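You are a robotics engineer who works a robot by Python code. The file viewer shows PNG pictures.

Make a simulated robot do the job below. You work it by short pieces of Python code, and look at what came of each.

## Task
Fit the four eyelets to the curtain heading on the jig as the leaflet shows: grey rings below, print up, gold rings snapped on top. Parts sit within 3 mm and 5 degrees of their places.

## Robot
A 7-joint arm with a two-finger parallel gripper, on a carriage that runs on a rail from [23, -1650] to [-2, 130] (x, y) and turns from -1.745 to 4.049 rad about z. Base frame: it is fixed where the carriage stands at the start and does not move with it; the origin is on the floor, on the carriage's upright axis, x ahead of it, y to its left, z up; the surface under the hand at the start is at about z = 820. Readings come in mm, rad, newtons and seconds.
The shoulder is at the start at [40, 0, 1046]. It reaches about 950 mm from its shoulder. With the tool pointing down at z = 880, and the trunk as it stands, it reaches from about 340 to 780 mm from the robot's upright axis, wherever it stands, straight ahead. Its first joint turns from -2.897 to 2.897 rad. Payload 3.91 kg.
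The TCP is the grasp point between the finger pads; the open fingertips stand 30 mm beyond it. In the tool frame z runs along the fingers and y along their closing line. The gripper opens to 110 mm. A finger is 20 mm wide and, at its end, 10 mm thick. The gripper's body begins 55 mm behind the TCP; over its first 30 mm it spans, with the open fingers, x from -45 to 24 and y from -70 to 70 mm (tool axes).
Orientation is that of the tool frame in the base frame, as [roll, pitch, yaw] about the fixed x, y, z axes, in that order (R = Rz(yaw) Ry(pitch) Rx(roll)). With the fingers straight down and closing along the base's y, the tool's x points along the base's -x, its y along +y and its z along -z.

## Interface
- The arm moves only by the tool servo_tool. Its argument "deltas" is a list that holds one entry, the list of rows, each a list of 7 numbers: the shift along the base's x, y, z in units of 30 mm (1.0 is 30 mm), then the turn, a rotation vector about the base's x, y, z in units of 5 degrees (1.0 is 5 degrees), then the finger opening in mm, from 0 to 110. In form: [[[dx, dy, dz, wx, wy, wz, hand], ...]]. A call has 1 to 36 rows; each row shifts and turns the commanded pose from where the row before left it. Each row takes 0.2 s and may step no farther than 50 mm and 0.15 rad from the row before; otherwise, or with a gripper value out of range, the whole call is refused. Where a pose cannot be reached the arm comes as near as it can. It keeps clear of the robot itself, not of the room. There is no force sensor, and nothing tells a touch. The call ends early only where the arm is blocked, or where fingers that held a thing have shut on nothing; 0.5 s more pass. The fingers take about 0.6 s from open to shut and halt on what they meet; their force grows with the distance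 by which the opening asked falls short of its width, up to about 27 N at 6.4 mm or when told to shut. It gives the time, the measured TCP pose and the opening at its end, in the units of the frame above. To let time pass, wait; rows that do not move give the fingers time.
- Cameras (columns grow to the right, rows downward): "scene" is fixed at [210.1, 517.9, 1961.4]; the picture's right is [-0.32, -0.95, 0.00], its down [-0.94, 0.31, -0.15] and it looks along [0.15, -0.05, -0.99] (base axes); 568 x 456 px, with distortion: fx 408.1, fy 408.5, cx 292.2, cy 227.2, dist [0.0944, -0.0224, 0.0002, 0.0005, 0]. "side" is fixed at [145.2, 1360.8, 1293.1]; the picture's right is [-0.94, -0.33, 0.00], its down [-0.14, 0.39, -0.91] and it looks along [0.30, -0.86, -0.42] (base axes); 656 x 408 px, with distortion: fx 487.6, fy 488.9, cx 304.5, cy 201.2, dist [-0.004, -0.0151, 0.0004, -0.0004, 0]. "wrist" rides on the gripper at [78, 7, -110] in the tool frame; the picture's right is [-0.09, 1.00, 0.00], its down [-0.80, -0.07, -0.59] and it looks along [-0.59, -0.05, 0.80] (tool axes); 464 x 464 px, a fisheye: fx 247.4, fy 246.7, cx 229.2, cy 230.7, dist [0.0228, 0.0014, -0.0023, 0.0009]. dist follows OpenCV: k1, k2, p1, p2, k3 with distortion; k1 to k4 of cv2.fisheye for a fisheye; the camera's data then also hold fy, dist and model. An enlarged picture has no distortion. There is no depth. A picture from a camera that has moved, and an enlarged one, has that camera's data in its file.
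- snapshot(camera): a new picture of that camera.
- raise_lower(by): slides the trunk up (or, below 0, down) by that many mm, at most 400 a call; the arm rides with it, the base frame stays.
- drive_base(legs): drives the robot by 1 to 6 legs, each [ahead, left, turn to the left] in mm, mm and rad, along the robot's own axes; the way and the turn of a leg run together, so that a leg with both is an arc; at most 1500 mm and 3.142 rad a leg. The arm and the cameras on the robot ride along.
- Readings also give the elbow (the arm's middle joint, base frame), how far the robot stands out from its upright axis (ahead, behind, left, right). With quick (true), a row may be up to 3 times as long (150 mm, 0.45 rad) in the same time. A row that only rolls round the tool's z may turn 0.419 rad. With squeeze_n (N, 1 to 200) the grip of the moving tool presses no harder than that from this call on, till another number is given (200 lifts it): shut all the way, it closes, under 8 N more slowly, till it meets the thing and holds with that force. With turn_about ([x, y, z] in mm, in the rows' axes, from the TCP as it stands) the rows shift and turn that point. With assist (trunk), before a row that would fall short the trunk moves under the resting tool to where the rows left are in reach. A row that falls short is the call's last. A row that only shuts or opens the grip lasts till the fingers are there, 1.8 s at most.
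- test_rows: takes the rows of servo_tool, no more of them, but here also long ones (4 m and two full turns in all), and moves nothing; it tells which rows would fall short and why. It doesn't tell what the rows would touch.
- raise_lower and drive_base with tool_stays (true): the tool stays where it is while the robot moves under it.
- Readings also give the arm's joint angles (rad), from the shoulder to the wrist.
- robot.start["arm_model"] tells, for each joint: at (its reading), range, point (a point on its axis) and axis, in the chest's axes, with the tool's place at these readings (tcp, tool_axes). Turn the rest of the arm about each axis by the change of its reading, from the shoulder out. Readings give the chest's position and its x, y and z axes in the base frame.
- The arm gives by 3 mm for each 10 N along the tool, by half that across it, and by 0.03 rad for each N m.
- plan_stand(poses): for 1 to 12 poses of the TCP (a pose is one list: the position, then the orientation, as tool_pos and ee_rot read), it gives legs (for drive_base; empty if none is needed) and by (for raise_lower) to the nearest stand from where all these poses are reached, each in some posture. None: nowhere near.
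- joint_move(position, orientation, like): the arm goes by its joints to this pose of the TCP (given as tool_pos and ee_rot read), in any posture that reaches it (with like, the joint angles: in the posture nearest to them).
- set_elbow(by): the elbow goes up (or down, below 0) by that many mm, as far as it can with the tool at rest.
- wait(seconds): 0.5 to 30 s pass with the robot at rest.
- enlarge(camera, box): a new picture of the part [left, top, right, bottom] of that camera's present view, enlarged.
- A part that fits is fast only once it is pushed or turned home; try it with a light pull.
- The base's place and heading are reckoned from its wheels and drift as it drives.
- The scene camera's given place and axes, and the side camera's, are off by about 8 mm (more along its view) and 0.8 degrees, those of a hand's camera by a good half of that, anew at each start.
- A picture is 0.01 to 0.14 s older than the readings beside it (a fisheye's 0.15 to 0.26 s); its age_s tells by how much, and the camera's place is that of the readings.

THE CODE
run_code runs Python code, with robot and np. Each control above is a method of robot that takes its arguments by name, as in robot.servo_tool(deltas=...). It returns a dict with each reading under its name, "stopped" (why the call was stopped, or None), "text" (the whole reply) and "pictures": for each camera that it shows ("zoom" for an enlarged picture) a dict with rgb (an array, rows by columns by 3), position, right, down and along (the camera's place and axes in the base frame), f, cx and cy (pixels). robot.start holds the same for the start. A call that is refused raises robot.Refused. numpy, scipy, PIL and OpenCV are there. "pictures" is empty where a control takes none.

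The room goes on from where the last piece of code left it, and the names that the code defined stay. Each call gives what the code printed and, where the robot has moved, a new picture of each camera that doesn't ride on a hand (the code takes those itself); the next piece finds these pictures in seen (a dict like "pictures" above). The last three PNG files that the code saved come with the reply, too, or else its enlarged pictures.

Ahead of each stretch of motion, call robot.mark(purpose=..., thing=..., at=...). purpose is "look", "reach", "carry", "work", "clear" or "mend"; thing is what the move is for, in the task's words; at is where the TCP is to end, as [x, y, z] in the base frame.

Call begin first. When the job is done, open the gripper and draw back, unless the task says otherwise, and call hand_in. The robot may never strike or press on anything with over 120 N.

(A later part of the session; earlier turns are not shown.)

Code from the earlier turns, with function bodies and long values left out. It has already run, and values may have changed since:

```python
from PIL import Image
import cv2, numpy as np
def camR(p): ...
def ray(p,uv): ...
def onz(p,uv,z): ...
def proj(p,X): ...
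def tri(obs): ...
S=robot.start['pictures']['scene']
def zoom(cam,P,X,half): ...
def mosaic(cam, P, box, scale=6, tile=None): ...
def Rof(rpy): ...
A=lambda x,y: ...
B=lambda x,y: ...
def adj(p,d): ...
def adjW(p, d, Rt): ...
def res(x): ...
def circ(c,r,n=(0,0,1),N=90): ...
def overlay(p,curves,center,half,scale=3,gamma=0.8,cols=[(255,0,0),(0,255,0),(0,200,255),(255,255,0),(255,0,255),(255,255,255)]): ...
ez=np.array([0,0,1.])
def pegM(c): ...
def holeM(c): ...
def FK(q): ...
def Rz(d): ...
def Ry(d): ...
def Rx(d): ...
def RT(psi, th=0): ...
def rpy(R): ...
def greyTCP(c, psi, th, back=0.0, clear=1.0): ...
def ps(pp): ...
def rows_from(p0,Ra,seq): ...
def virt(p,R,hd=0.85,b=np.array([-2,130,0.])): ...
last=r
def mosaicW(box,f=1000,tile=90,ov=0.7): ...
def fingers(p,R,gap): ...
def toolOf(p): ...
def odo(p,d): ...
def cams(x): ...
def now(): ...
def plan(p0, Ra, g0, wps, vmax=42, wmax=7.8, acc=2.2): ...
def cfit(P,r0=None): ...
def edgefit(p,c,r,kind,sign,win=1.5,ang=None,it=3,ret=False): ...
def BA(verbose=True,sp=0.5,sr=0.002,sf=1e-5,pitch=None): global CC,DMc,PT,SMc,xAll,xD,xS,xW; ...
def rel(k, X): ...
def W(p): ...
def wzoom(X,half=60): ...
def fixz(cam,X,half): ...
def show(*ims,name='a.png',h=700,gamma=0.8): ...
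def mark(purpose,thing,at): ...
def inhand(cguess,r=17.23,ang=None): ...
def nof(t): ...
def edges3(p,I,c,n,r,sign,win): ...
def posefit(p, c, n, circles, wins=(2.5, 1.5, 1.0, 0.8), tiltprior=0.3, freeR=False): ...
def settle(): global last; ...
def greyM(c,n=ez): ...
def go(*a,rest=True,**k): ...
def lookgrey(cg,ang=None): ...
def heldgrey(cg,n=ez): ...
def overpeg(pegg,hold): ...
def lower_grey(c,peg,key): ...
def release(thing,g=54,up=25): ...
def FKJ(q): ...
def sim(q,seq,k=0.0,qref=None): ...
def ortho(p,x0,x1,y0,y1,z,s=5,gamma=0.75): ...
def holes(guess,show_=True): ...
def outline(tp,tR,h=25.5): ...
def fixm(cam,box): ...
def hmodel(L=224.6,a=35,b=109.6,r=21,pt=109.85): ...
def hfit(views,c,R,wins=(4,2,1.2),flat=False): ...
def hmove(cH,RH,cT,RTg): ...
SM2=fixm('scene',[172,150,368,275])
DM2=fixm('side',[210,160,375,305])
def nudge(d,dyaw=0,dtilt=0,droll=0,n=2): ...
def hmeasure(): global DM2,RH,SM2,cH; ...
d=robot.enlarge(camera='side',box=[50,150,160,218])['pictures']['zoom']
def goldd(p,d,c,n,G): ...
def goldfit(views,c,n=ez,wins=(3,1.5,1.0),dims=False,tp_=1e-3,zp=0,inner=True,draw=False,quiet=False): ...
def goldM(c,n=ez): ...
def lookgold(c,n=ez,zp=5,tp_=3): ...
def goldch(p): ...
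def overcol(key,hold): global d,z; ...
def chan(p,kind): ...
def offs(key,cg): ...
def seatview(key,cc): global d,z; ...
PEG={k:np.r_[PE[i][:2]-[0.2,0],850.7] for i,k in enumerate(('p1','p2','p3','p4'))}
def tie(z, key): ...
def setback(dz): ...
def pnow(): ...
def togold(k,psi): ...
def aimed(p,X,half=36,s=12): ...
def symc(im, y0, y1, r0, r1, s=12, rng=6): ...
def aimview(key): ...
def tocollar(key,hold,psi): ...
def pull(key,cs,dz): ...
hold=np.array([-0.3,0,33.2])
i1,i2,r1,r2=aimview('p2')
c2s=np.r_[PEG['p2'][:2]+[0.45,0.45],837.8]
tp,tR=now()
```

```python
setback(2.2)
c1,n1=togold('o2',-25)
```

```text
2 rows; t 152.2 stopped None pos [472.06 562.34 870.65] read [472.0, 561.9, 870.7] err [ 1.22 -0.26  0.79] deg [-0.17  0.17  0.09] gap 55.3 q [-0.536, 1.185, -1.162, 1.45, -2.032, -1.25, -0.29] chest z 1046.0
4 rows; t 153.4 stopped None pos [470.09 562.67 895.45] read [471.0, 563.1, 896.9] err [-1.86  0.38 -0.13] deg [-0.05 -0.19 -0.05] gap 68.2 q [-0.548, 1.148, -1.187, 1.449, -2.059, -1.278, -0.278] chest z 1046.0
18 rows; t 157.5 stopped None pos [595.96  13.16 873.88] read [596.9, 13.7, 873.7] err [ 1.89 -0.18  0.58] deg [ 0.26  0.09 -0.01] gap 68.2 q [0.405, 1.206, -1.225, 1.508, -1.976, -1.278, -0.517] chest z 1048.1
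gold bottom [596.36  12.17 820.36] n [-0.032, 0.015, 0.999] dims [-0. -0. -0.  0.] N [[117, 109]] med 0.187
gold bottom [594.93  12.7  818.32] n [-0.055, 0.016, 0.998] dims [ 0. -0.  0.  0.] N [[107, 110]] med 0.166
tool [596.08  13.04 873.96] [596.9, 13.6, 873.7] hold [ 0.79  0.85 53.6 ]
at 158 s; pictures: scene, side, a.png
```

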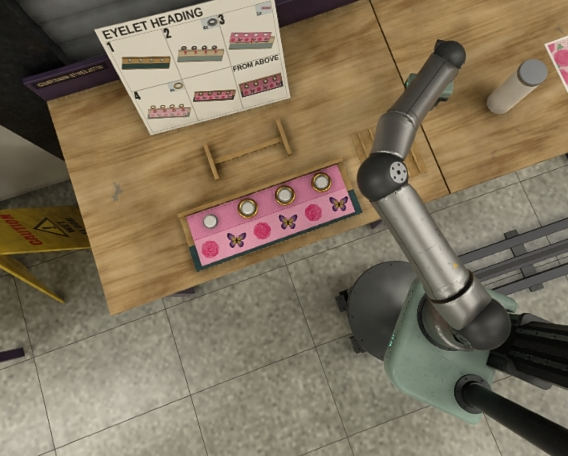

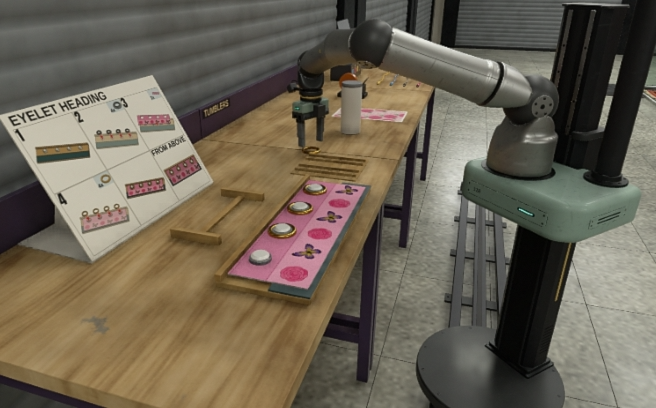

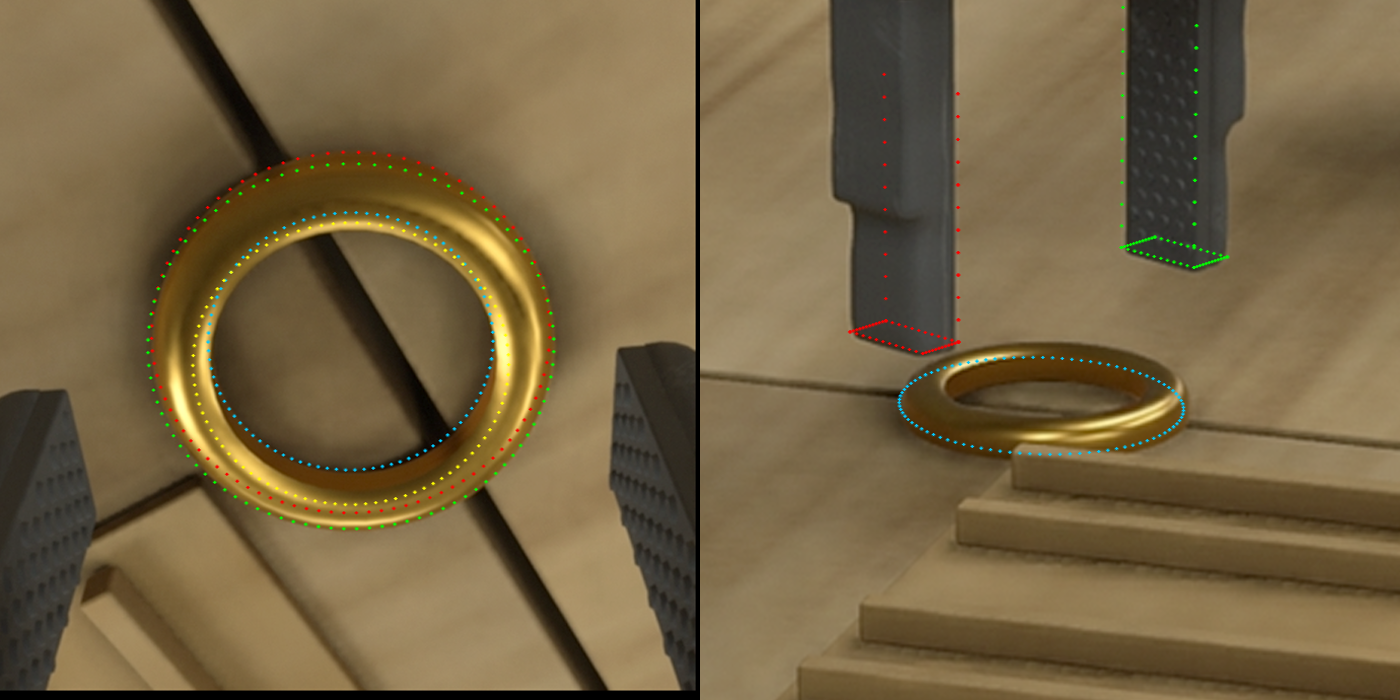

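```python
tp,tR=now(); pg=tp+[-0.3,-0.7,-21.2]
go([(pg+ez*10,tR,68,4),(pg,tR,68,0)],tail=[0],vmax=9)
tp,tR=now(); print(last['finger_gap'])
c1,n1=lookgold(tp+tR@[0,0,32.8],ez,zp=1,tp_=10)
```

```text
6 rows; t 160.1 stopped None pos [595.65  11.31 850.98] read [594.4, 12.5, 851.1] err [-0.13 -1.03 -1.78] deg [-0.08  0.15  0.07] gap 56.5 q [0.414, 1.232, -1.197, 1.517, -1.951, -1.243, -0.531] chest z 1048.1
56.5
gold bottom [595.3   11.63 817.97] n [-0.045, 0.02, 0.999] dims [ 0. -0.  0.  0.] N [[97, 110]] med 0.116
gold bottom [595.02  11.78 817.42] n [-0.039, 0.017, 0.999] dims [ 0. -0.  0.  0.] N [[89, 111]] med 0.11
tool [595.66  11.31 851.08] [594.5, 12.5, 851.1] hold [-0.3  -0.1  33.11]
at 161 s; pictures: scene, side, a.png
```

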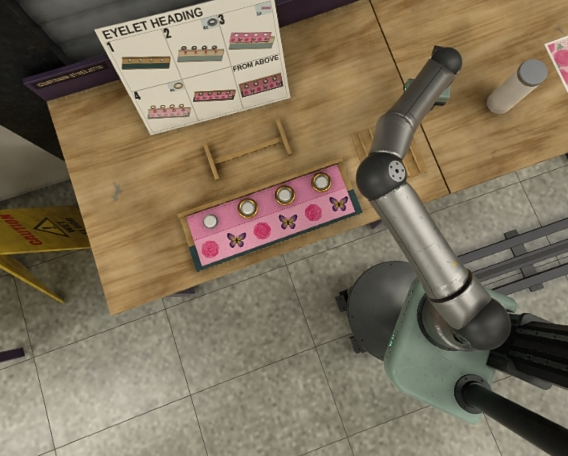

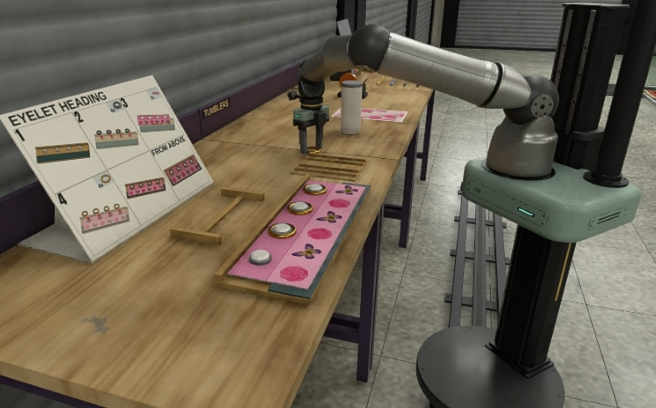

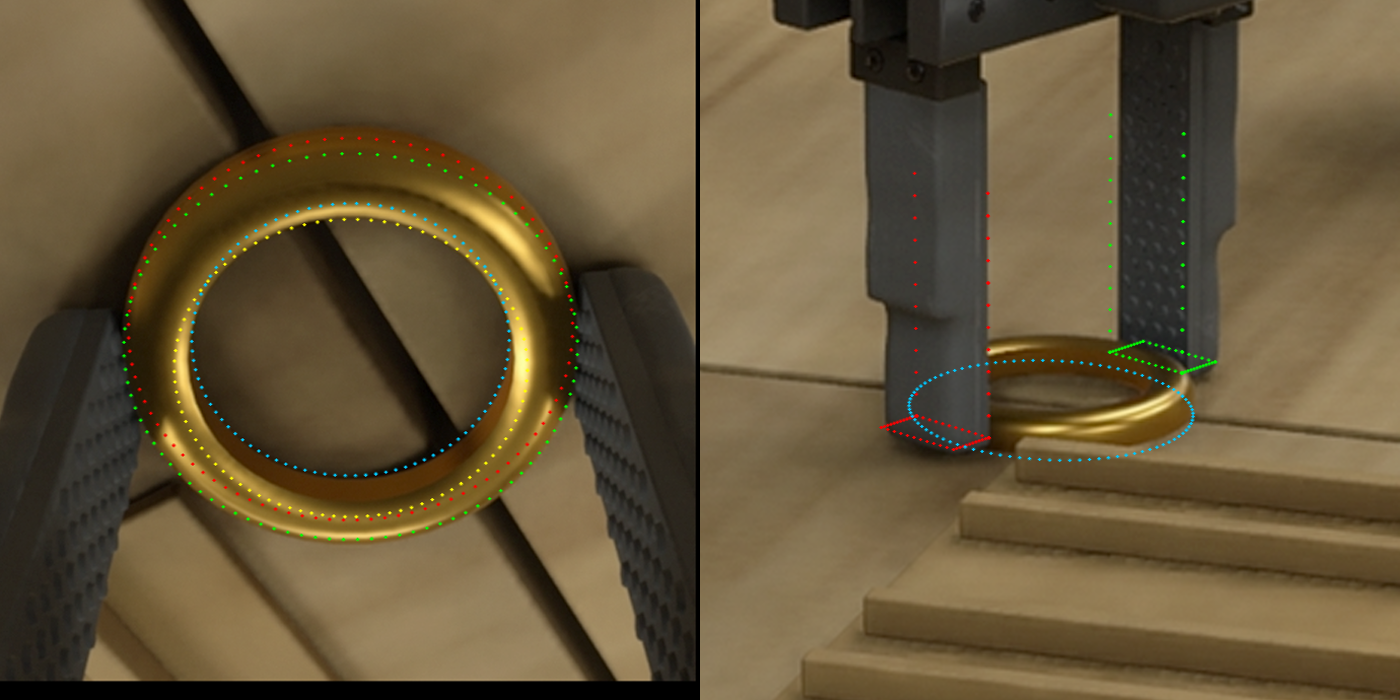

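```python
hold=np.array([0.4,0,31.8])
i1,i2,r1,r2=tocollar('p1',hold,24)
print('side ring',symc(i2,-20,-12,26,31),'collar',symc(i2,-2,4,15,21))
```

```text
22 rows; t 165.3 stopped None pos [469.48 671.21 888.28] read [468.5, 671.6, 887.9] err [-0.07  0.29 -1.02] deg [ 0.29 -0.29 -0.25] gap 56.5 q [-0.48, 1.267, -1.141, 1.042, -2.053, -1.375, -0.03] chest z 1048.0
tool [469.4  670.9  888.57] [468.5, 671.3, 888.1] 56.5
right axes [-0.32  0.95  0.  ] [-0.9  -0.43  0.  ] centre px 432 / 1297, 12 px per mm
side ring -0.5 collar -0.16666666666666666
at 166 s; pictures: scene, side, a.png
```

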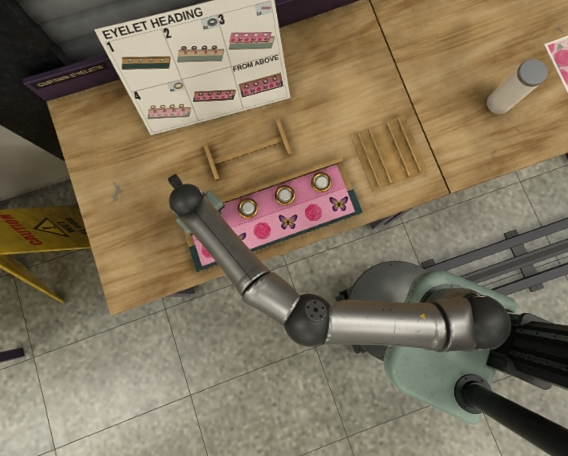

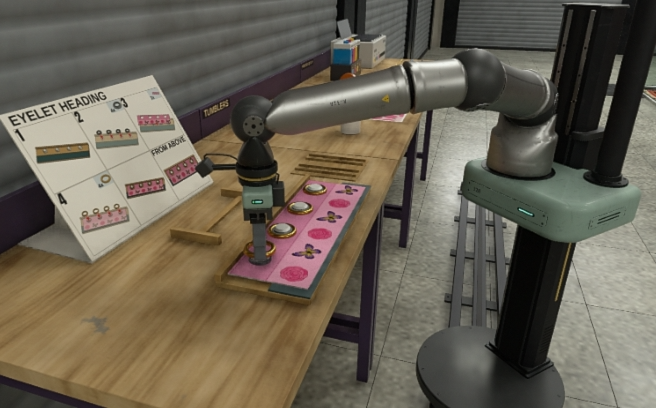

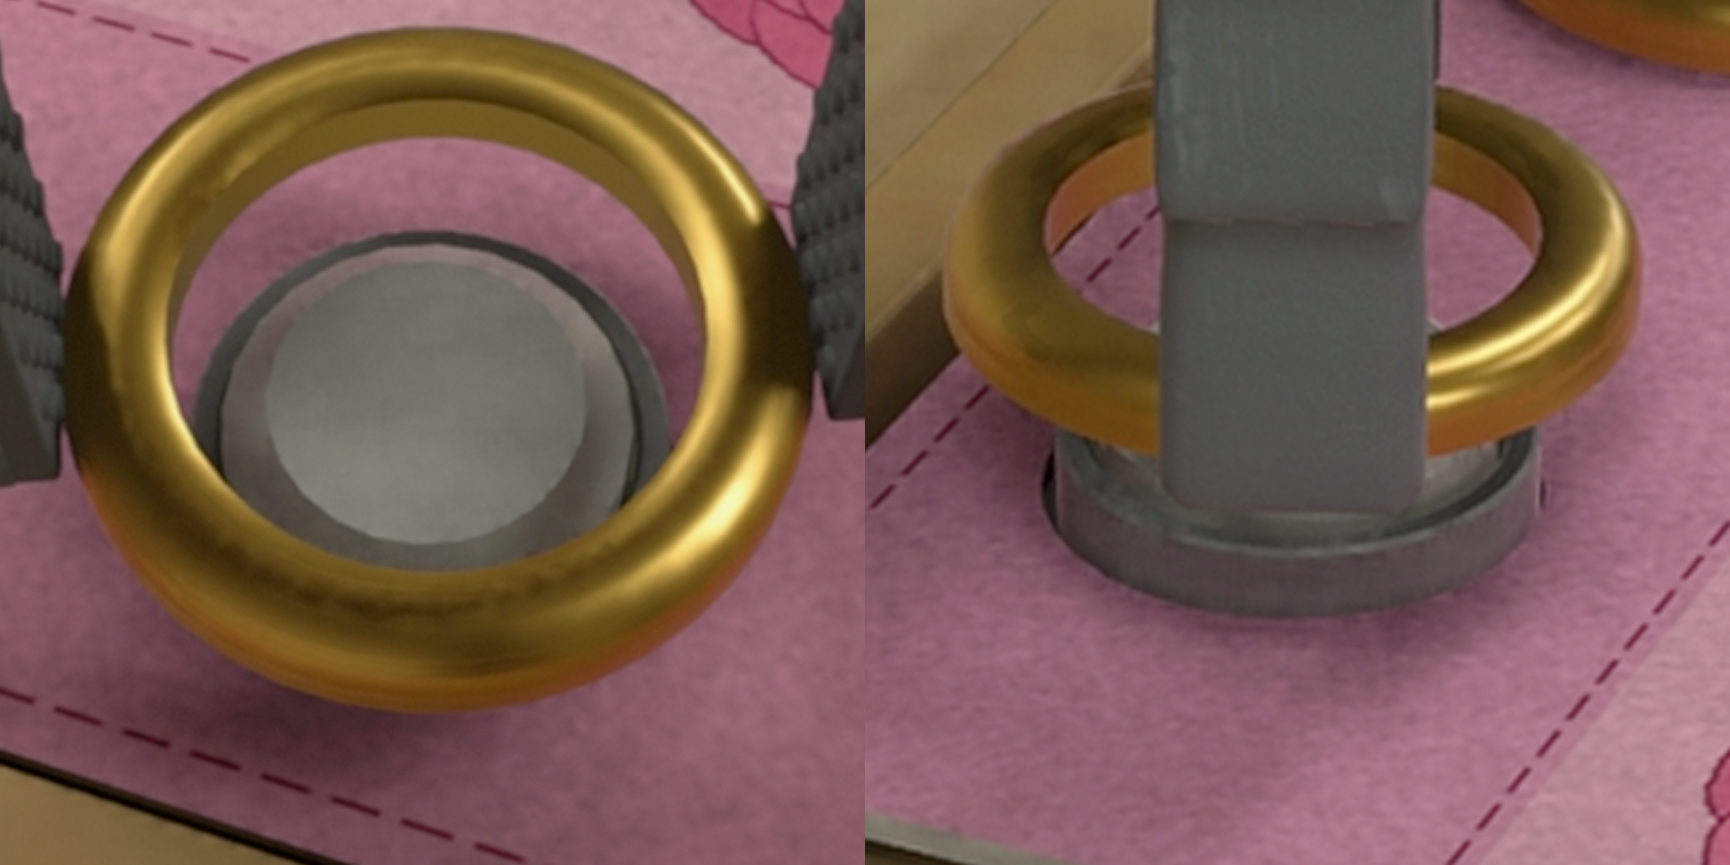

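```python
tp,tR=now()
go([(tp+[-0.15,-0.4,-11.3],tR,0,0)],vmax=6,acc=1.5)
overcol('p1',hold); i1,i2,r1,r2=aimview('p1'); print('side ring',symc(i2,-8,0,26,31))
```

```text
4 rows; t 167.1 stopped None pos [468.28 670.87 876.67] read [468.9, 672.4, 877.6] err [-0.97  0.37 -0.6 ] deg [0.01 0.   0.19] gap 56.5 q [-0.478, 1.281, -1.133, 1.045, -2.046, -1.36, -0.033] chest z 1048.0
tool [468.22 670.96 876.84] [468.9, 672.6, 877.8] 56.5
right axes [-0.33  0.94  0.  ] [-0.9  -0.43  0.  ] centre px 432 / 1297, 12 px per mm
side ring -1.1666666666666667
at 168 s; pictures: scene, side, a.png
```

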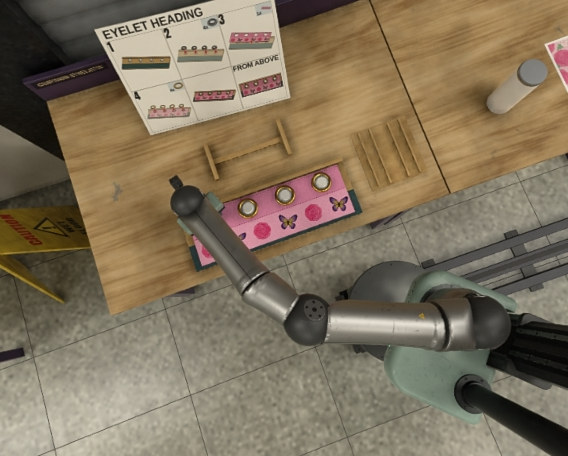

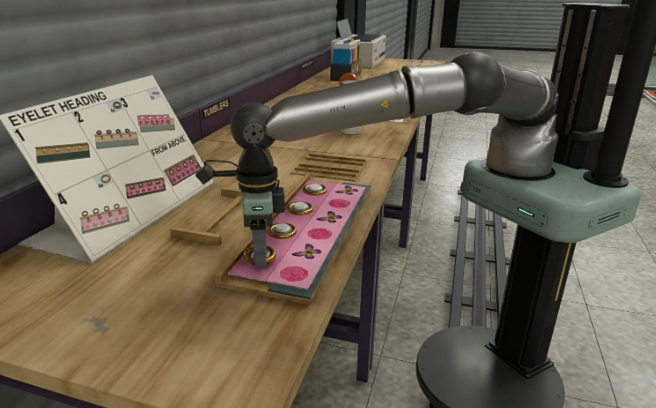

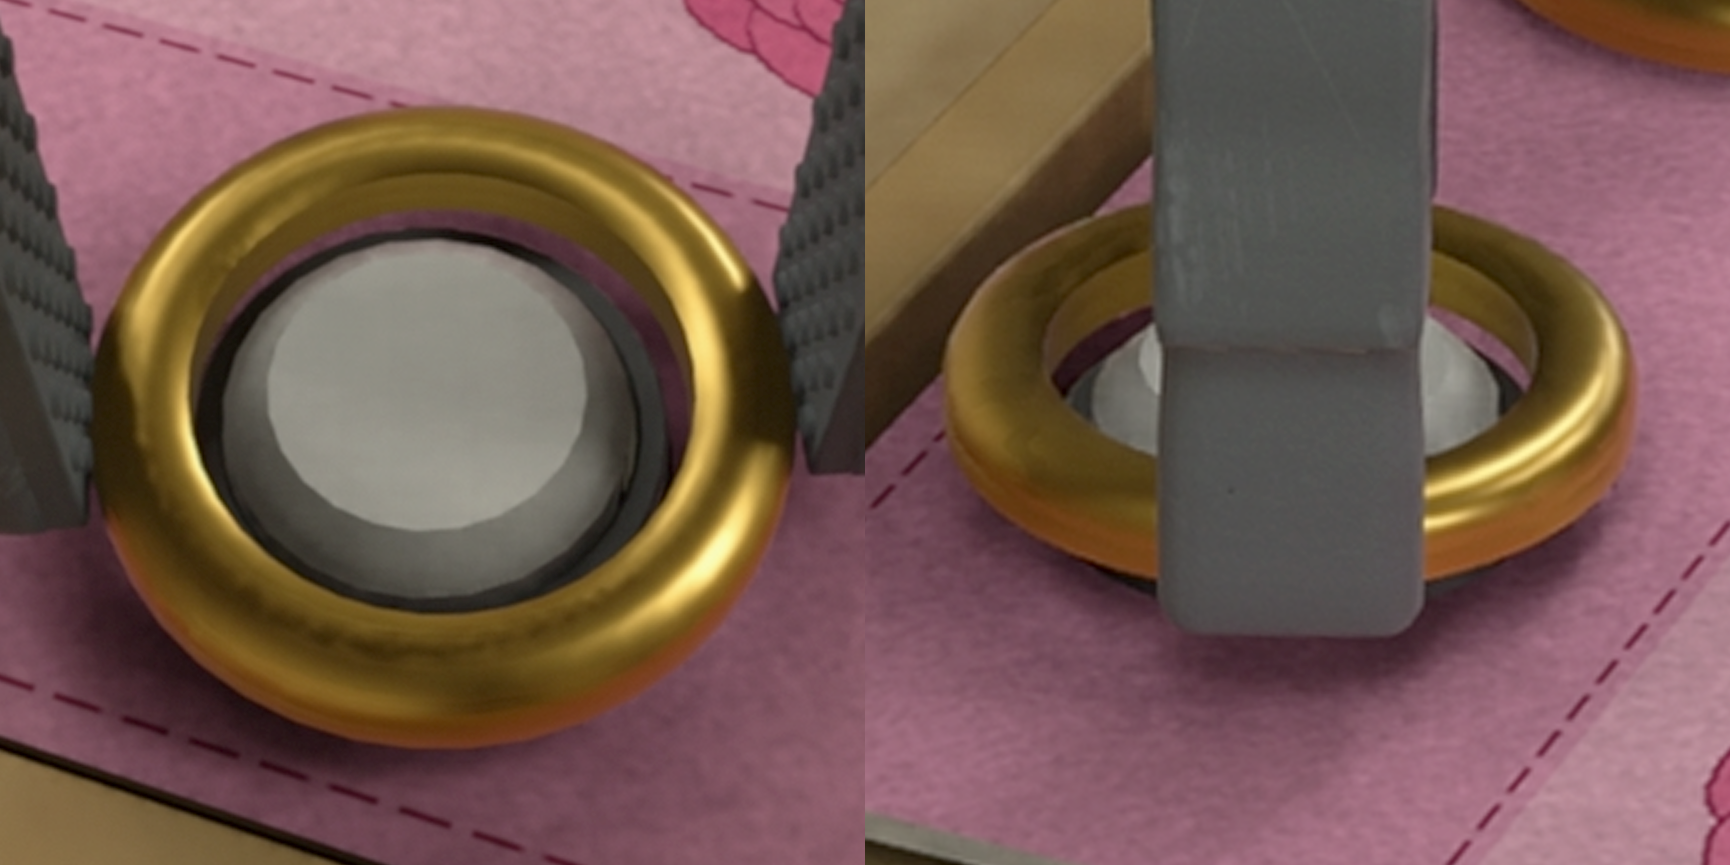

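```python
tp,tR=now()
go([(tp+[-0.33,-1.18,-1.3],tR,0,0)],vmax=2,acc=1)
overcol('p1',hold); i1,i2,r1,r2=aimview('p1'); print('side ring',symc(i2,-7,1,26,31))
```

```text
2 rows; t 168.2 stopped None pos [468.19 670.94 876.56] read [468.8, 670.5, 876.9] err [0.3  1.15 1.02] deg [-0.04  0.08 -0.19] gap 56.5 q [-0.48, 1.279, -1.133, 1.052, -2.046, -1.356, -0.037] chest z 1048.0
tool [468.12 671.13 876.74] [468.7, 670.8, 877.1] 56.5
right axes [-0.33  0.94  0.  ] [-0.9  -0.43  0.  ] centre px 432 / 1297, 12 px per mm
side ring -0.4166666666666667
at 169 s; pictures: scene, side, a.png
```

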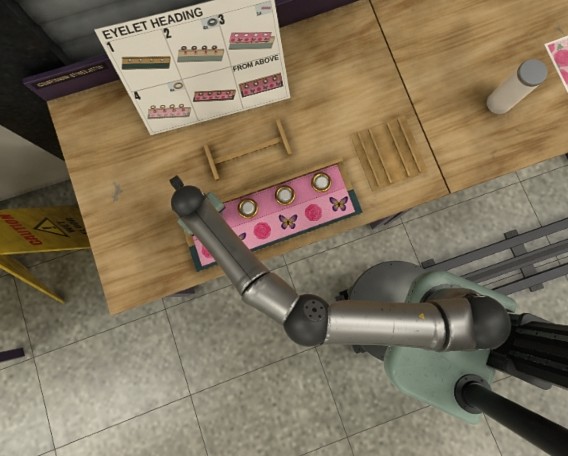

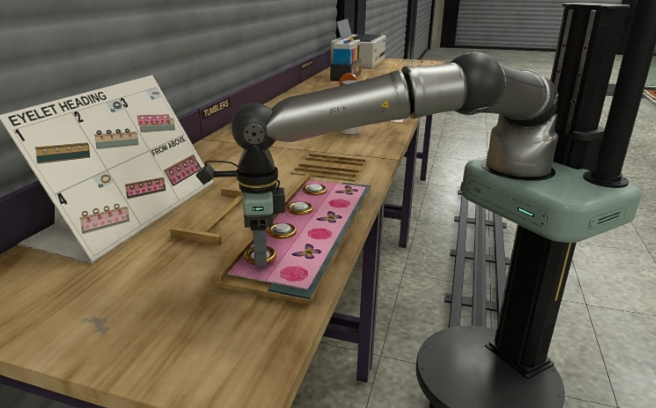

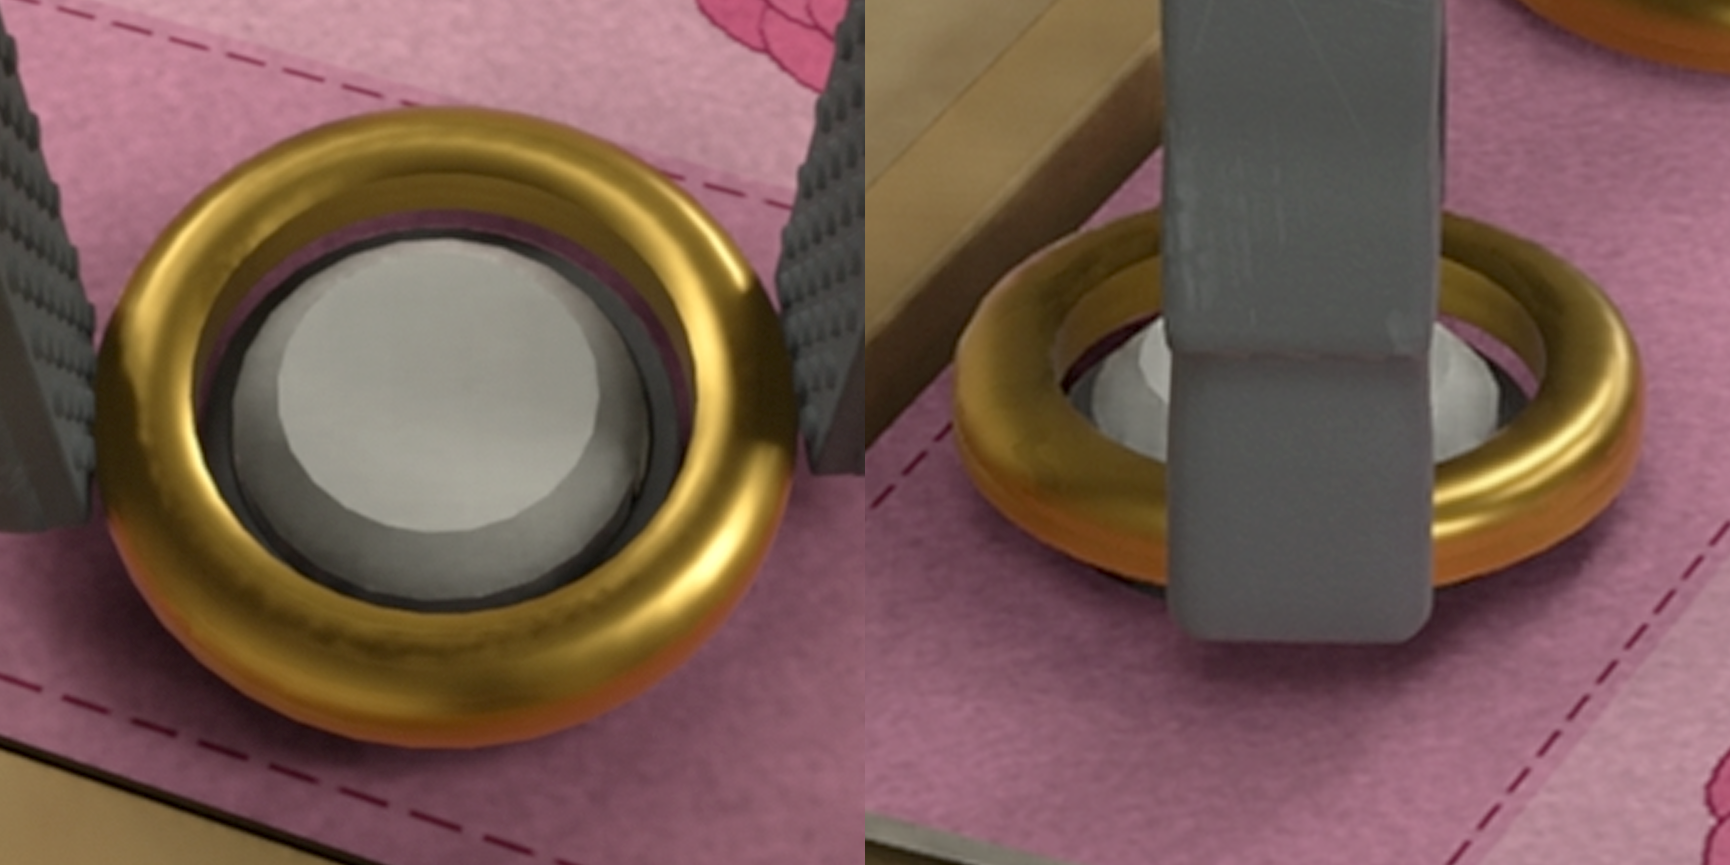

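```python
tp,tR=now()
go([(tp+[0.05,-0.2,-5.2],tR,0,0)],vmax=3.5,acc=1)
c1s=np.r_[PEG['p1'][:2]+[0.0,0.3],837.8]
seatview('p1',c1s); dA=d
```

```text
3 rows; t 169.8 stopped None pos [468.3  669.81 872.57] read [469.4, 670.9, 872.9] err [ 0.14 -1.12  1.03] deg [0.   0.03 0.09] gap 56.5 q [-0.482, 1.285, -1.131, 1.058, -2.042, -1.349, -0.04] chest z 1048.0
tool [468.39 669.7  872.59] [469.4, 670.8, 872.8] 56.5
at 170 s; pictures: scene, side, a.png
```

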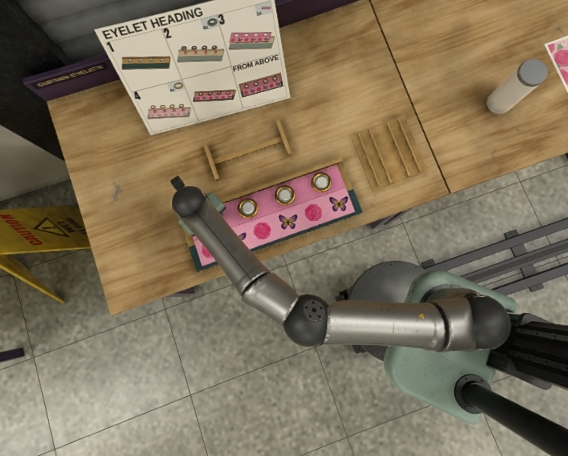

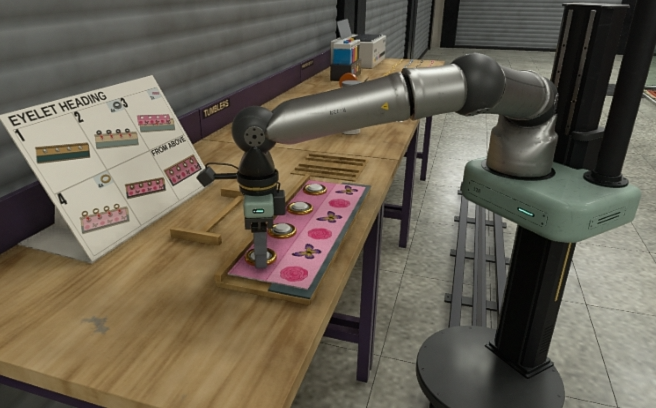

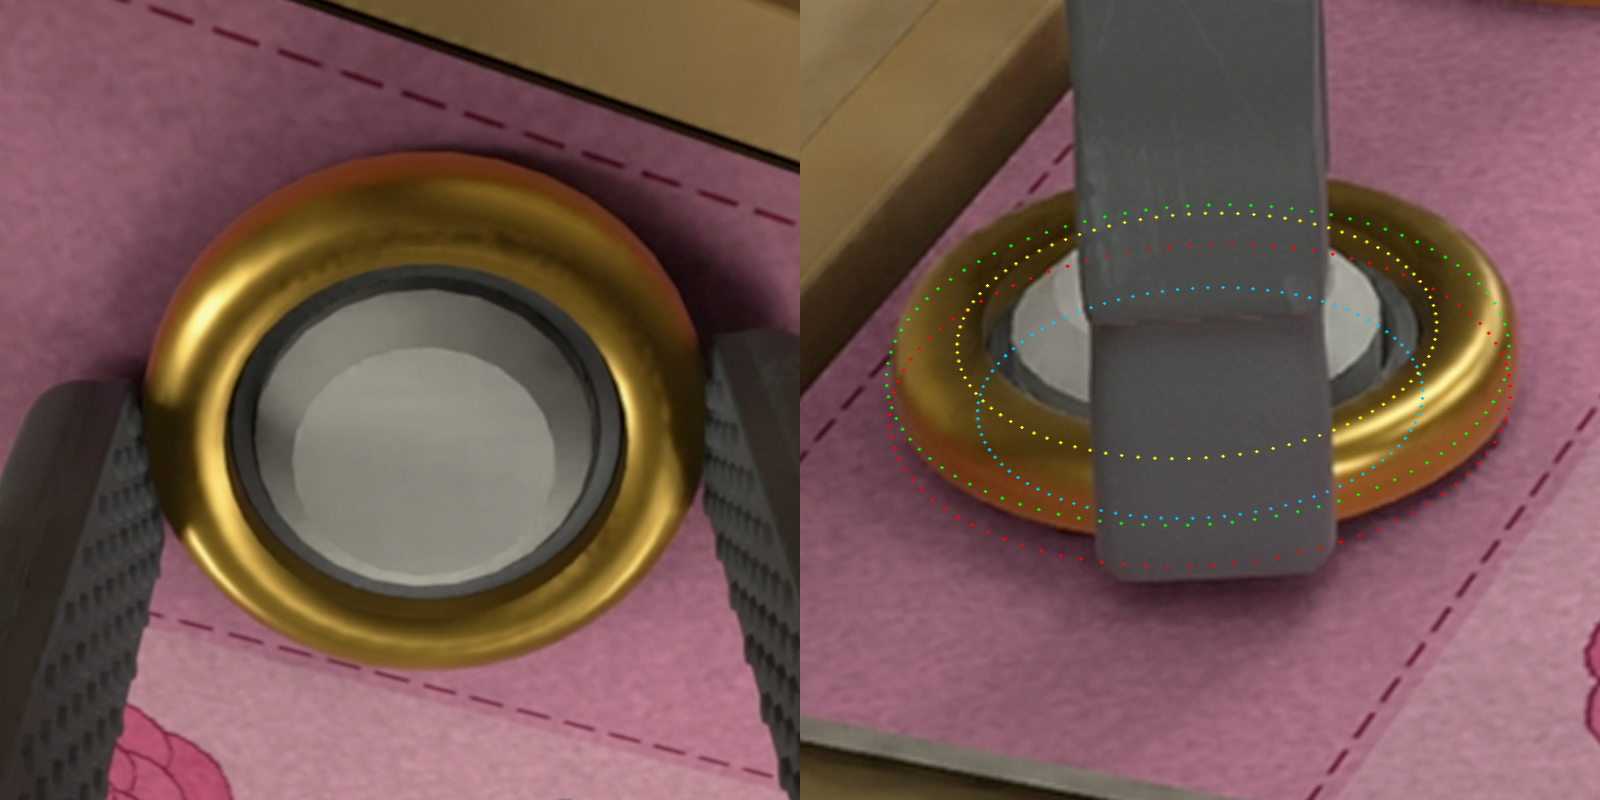

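```python
tp,tR=now(); mark('work','gold ring',tp-ez*2.7)
go([(tp-ez*11.8,tR,0,0)],vmax=3.5,acc=1)
seatview('p1',c1s)
```

```text
5 rows; t 171.4 stopped None pos [468.09 669.97 868.92] read [469.9, 670.2, 868.7] err [-0.29  0.27  8.13] deg [ 0.17 -0.15  0.04] gap 56.6 q [-0.48, 1.288, -1.127, 1.058, -2.039, -1.342, -0.042] chest z 1048.2
tool [468.57 670.43 868.6 ] [470.0, 670.1, 868.6] 56.6
at 172 s; pictures: scene, side, a.png
```

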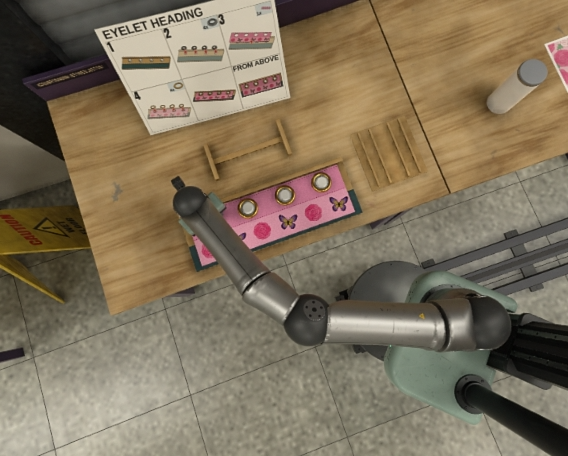

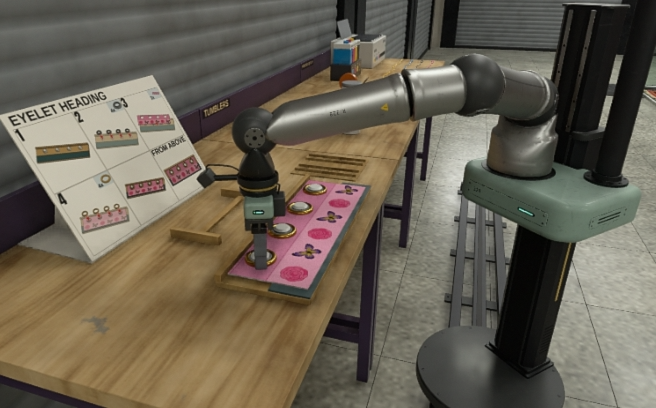

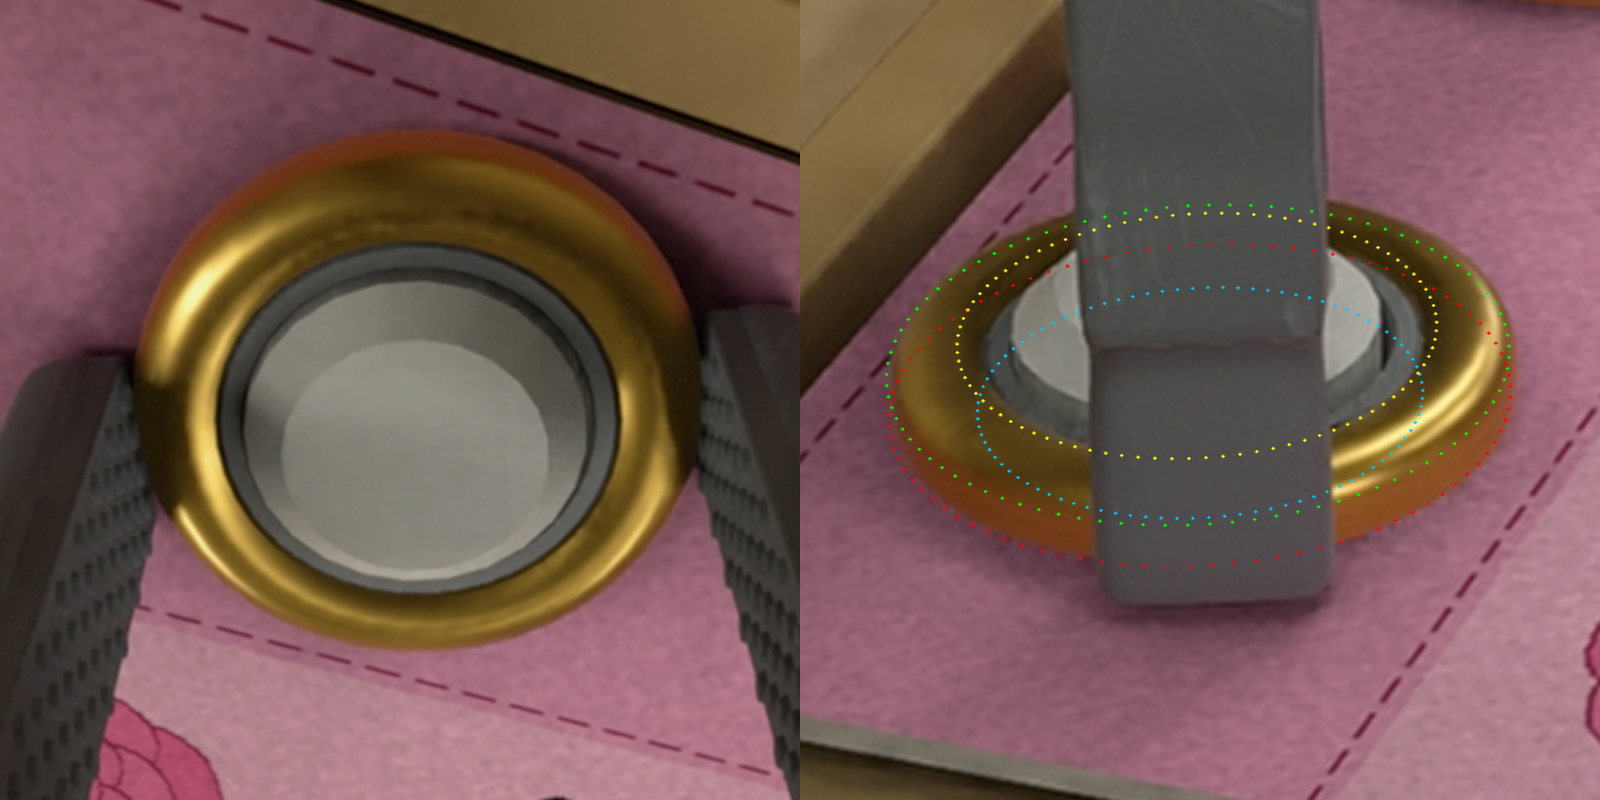

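```python
pull('p1',c1s,11.0)
```

```text
4 rows; t 172.9 stopped None pos [469.14 669.83 868.87] read [470.3, 670.1, 868.8] err [  0.57  -0.61 -10.73] deg [-0.3   0.27 -0.05] gap 56.6 q [-0.478, 1.286, -1.126, 1.056, -2.042, -1.349, -0.042] chest z 1047.8
tool [469.13 669.82 868.88] [470.2, 670.1, 868.8] 56.6
at 173 s; pictures: scene, side, a.png
```

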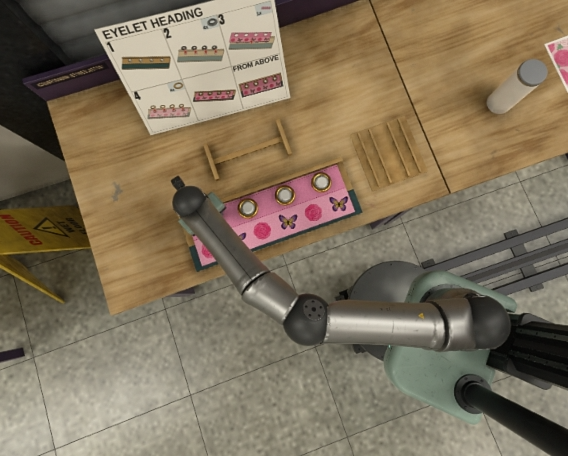

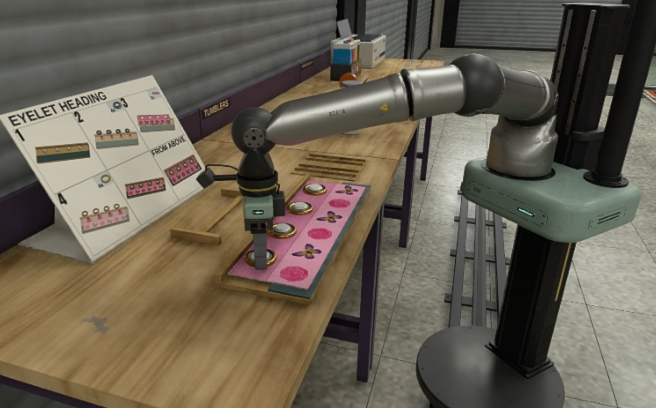

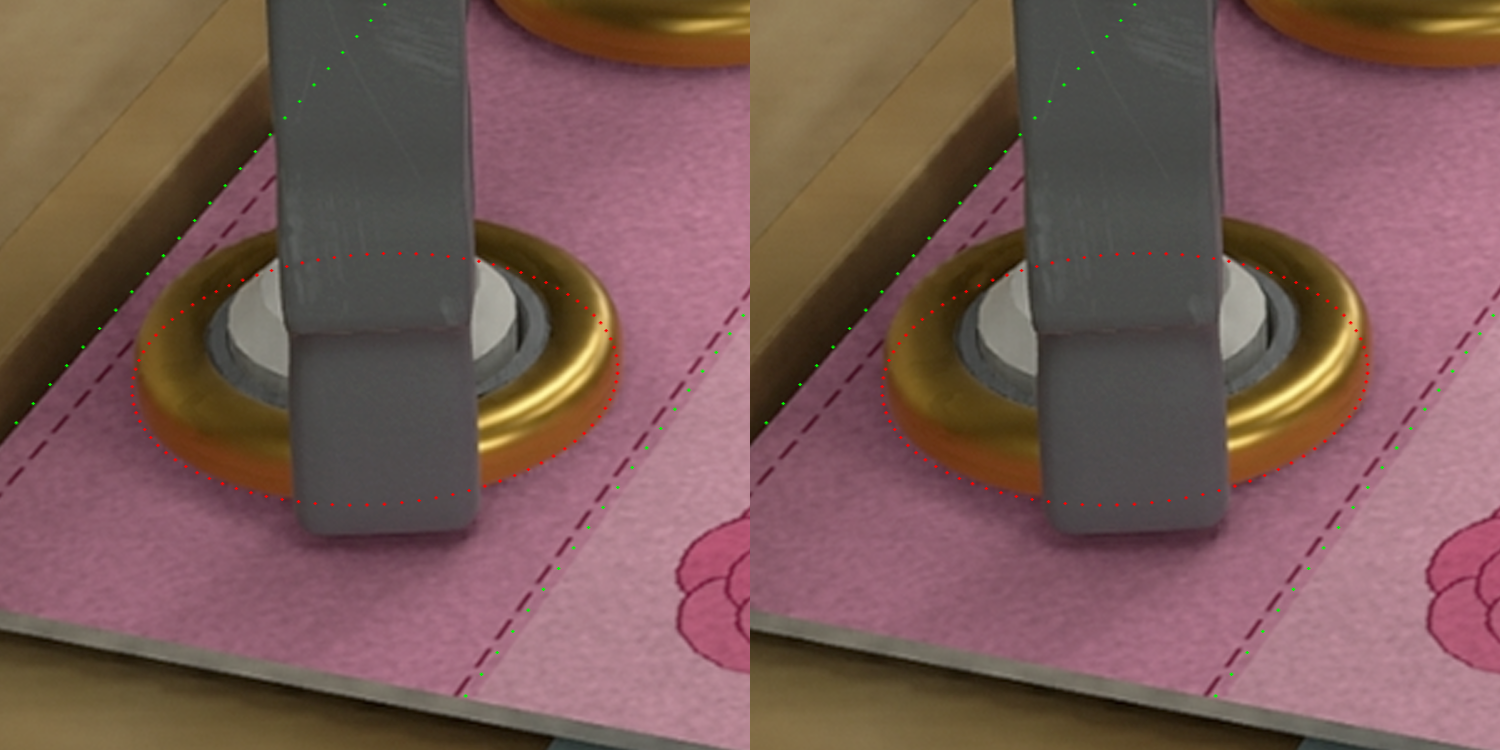

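```python
pull('p1',c1s,2.3)
```

```text
2 rows; t 174.1 stopped None pos [469.78 670.16 873.4 ] read [469.1, 672.0, 872.0] err [0.65 0.33 2.22] deg [ 0.06  0.11 -0.09] gap 56.6 q [-0.476, 1.283, -1.126, 1.052, -2.044, -1.354, -0.038] chest z 1048.0
tool [469.77 670.22 873.41] [469.0, 672.1, 872.0] 56.6
at 175 s; pictures: scene, side, a.png
```

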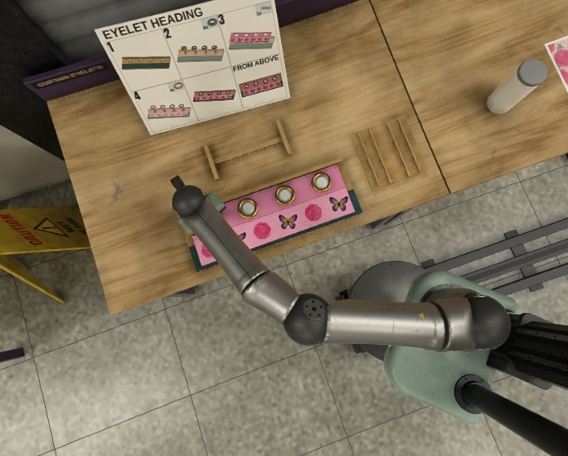

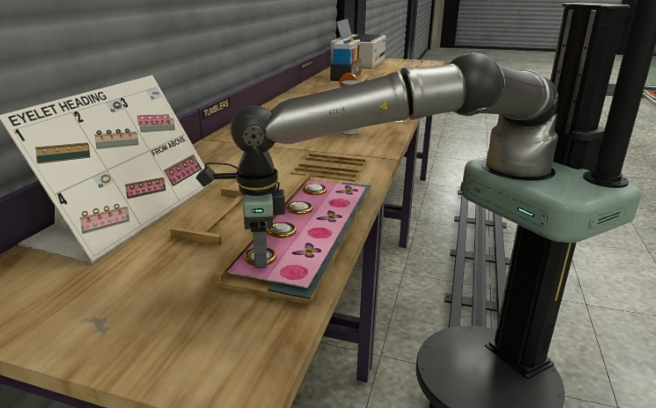

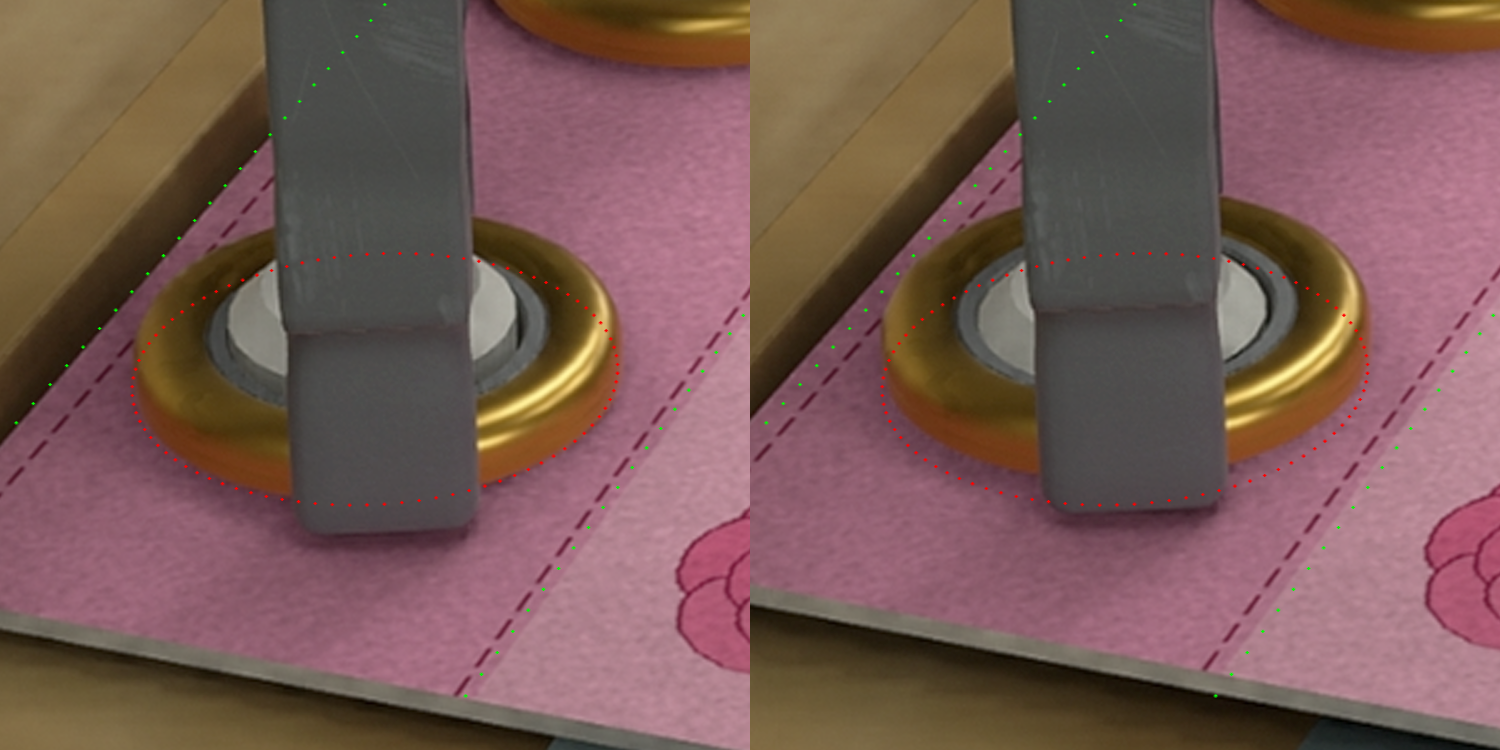

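```python
tp,tR=now(); go([(tp-ez*3.6,tR,0,0)],vmax=3,acc=1,rest=False)
p,R=pnow(); end=np.array([290,600,1040.])
mark('clear','gold ring',end)
go([(p+ez*60,R,68,35,28),(end,R,100,0)],head=[68],sq=200)
hmeasure()
for k in ('p1','p2','p3','p4'):
    s_=fixz('scene',PEG[k],47); d_=fixz('side',PEG[k],54)
    pg_=edgefit(s_,PEG[k]-ez*4,17,'lum',-1,1.5)[0]
    c,n=goldfit([s_,d_],np.r_[PEG[k][:2],837.8],ez,quiet=True)
    print(k,'peg moved',pg_[:2]-PEG[k][:2],'gold off peg',c[:2]-pg_[:2],'z',c[2].round(1),'tilt',np.degrees(np.arccos(n[2])).round(1))
S_end=robot.snapshot(camera='scene')['pictures']['scene']
show(SM2,DM2,h=720,name='e1.png'); show(S,S_end,h=600,name='e2.png')
Image.fromarray(DM2['rgb']).save('e3.png')
```

```text
3 rows; t 175.3 stopped None pos [467.73 669.62 868.89] read [469.8, 671.1, 870.0] err [-2.04 -0.6  -0.92] deg [-0.09 -0.04 -0.05] gap 56.6 q [-0.476, 1.288, -1.126, 1.049, -2.044, -1.353, -0.037] chest z 1048.0
11 rows; t 178.2 stopped None pos [ 292.08  601.76 1040.6 ] read [292.4, 601.5, 1039.7] err [2.08 1.76 0.6 ] deg [-0.01  0.   -0.12] gap 98.6 q [-1.065, 0.894, -1.44, 1.665, -2.239, -1.412, -0.077] chest z 1047.4
heading [468.85 509.56 837.81] rpy [ 0.01 -0.17  0.87] dims [ 0.   -0.   -0.05 -0.03 -0.02] n [60, 53] med 0.035
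[[362.36 283.93 834.95]
 [355.59 731.88 835.04]]
p1 peg moved [-0.02 -0.25] gold off peg [-0.27  0.81] z 837.5 tilt 0.8
p2 peg moved [-0.09 -0.14] gold off peg [0.64 0.66] z 837.1 tilt 0.6
p3 peg moved [-0.14  0.1 ] gold off peg [ 0.76 -0.06] z 837.0 tilt 1.0
p4 peg moved [-0.11  0.14] gold off peg [ 1.2  -0.46] z 836.7 tilt 0.3
at 179 s; pictures: scene, side, e1.png, e2.png, e3.png
```

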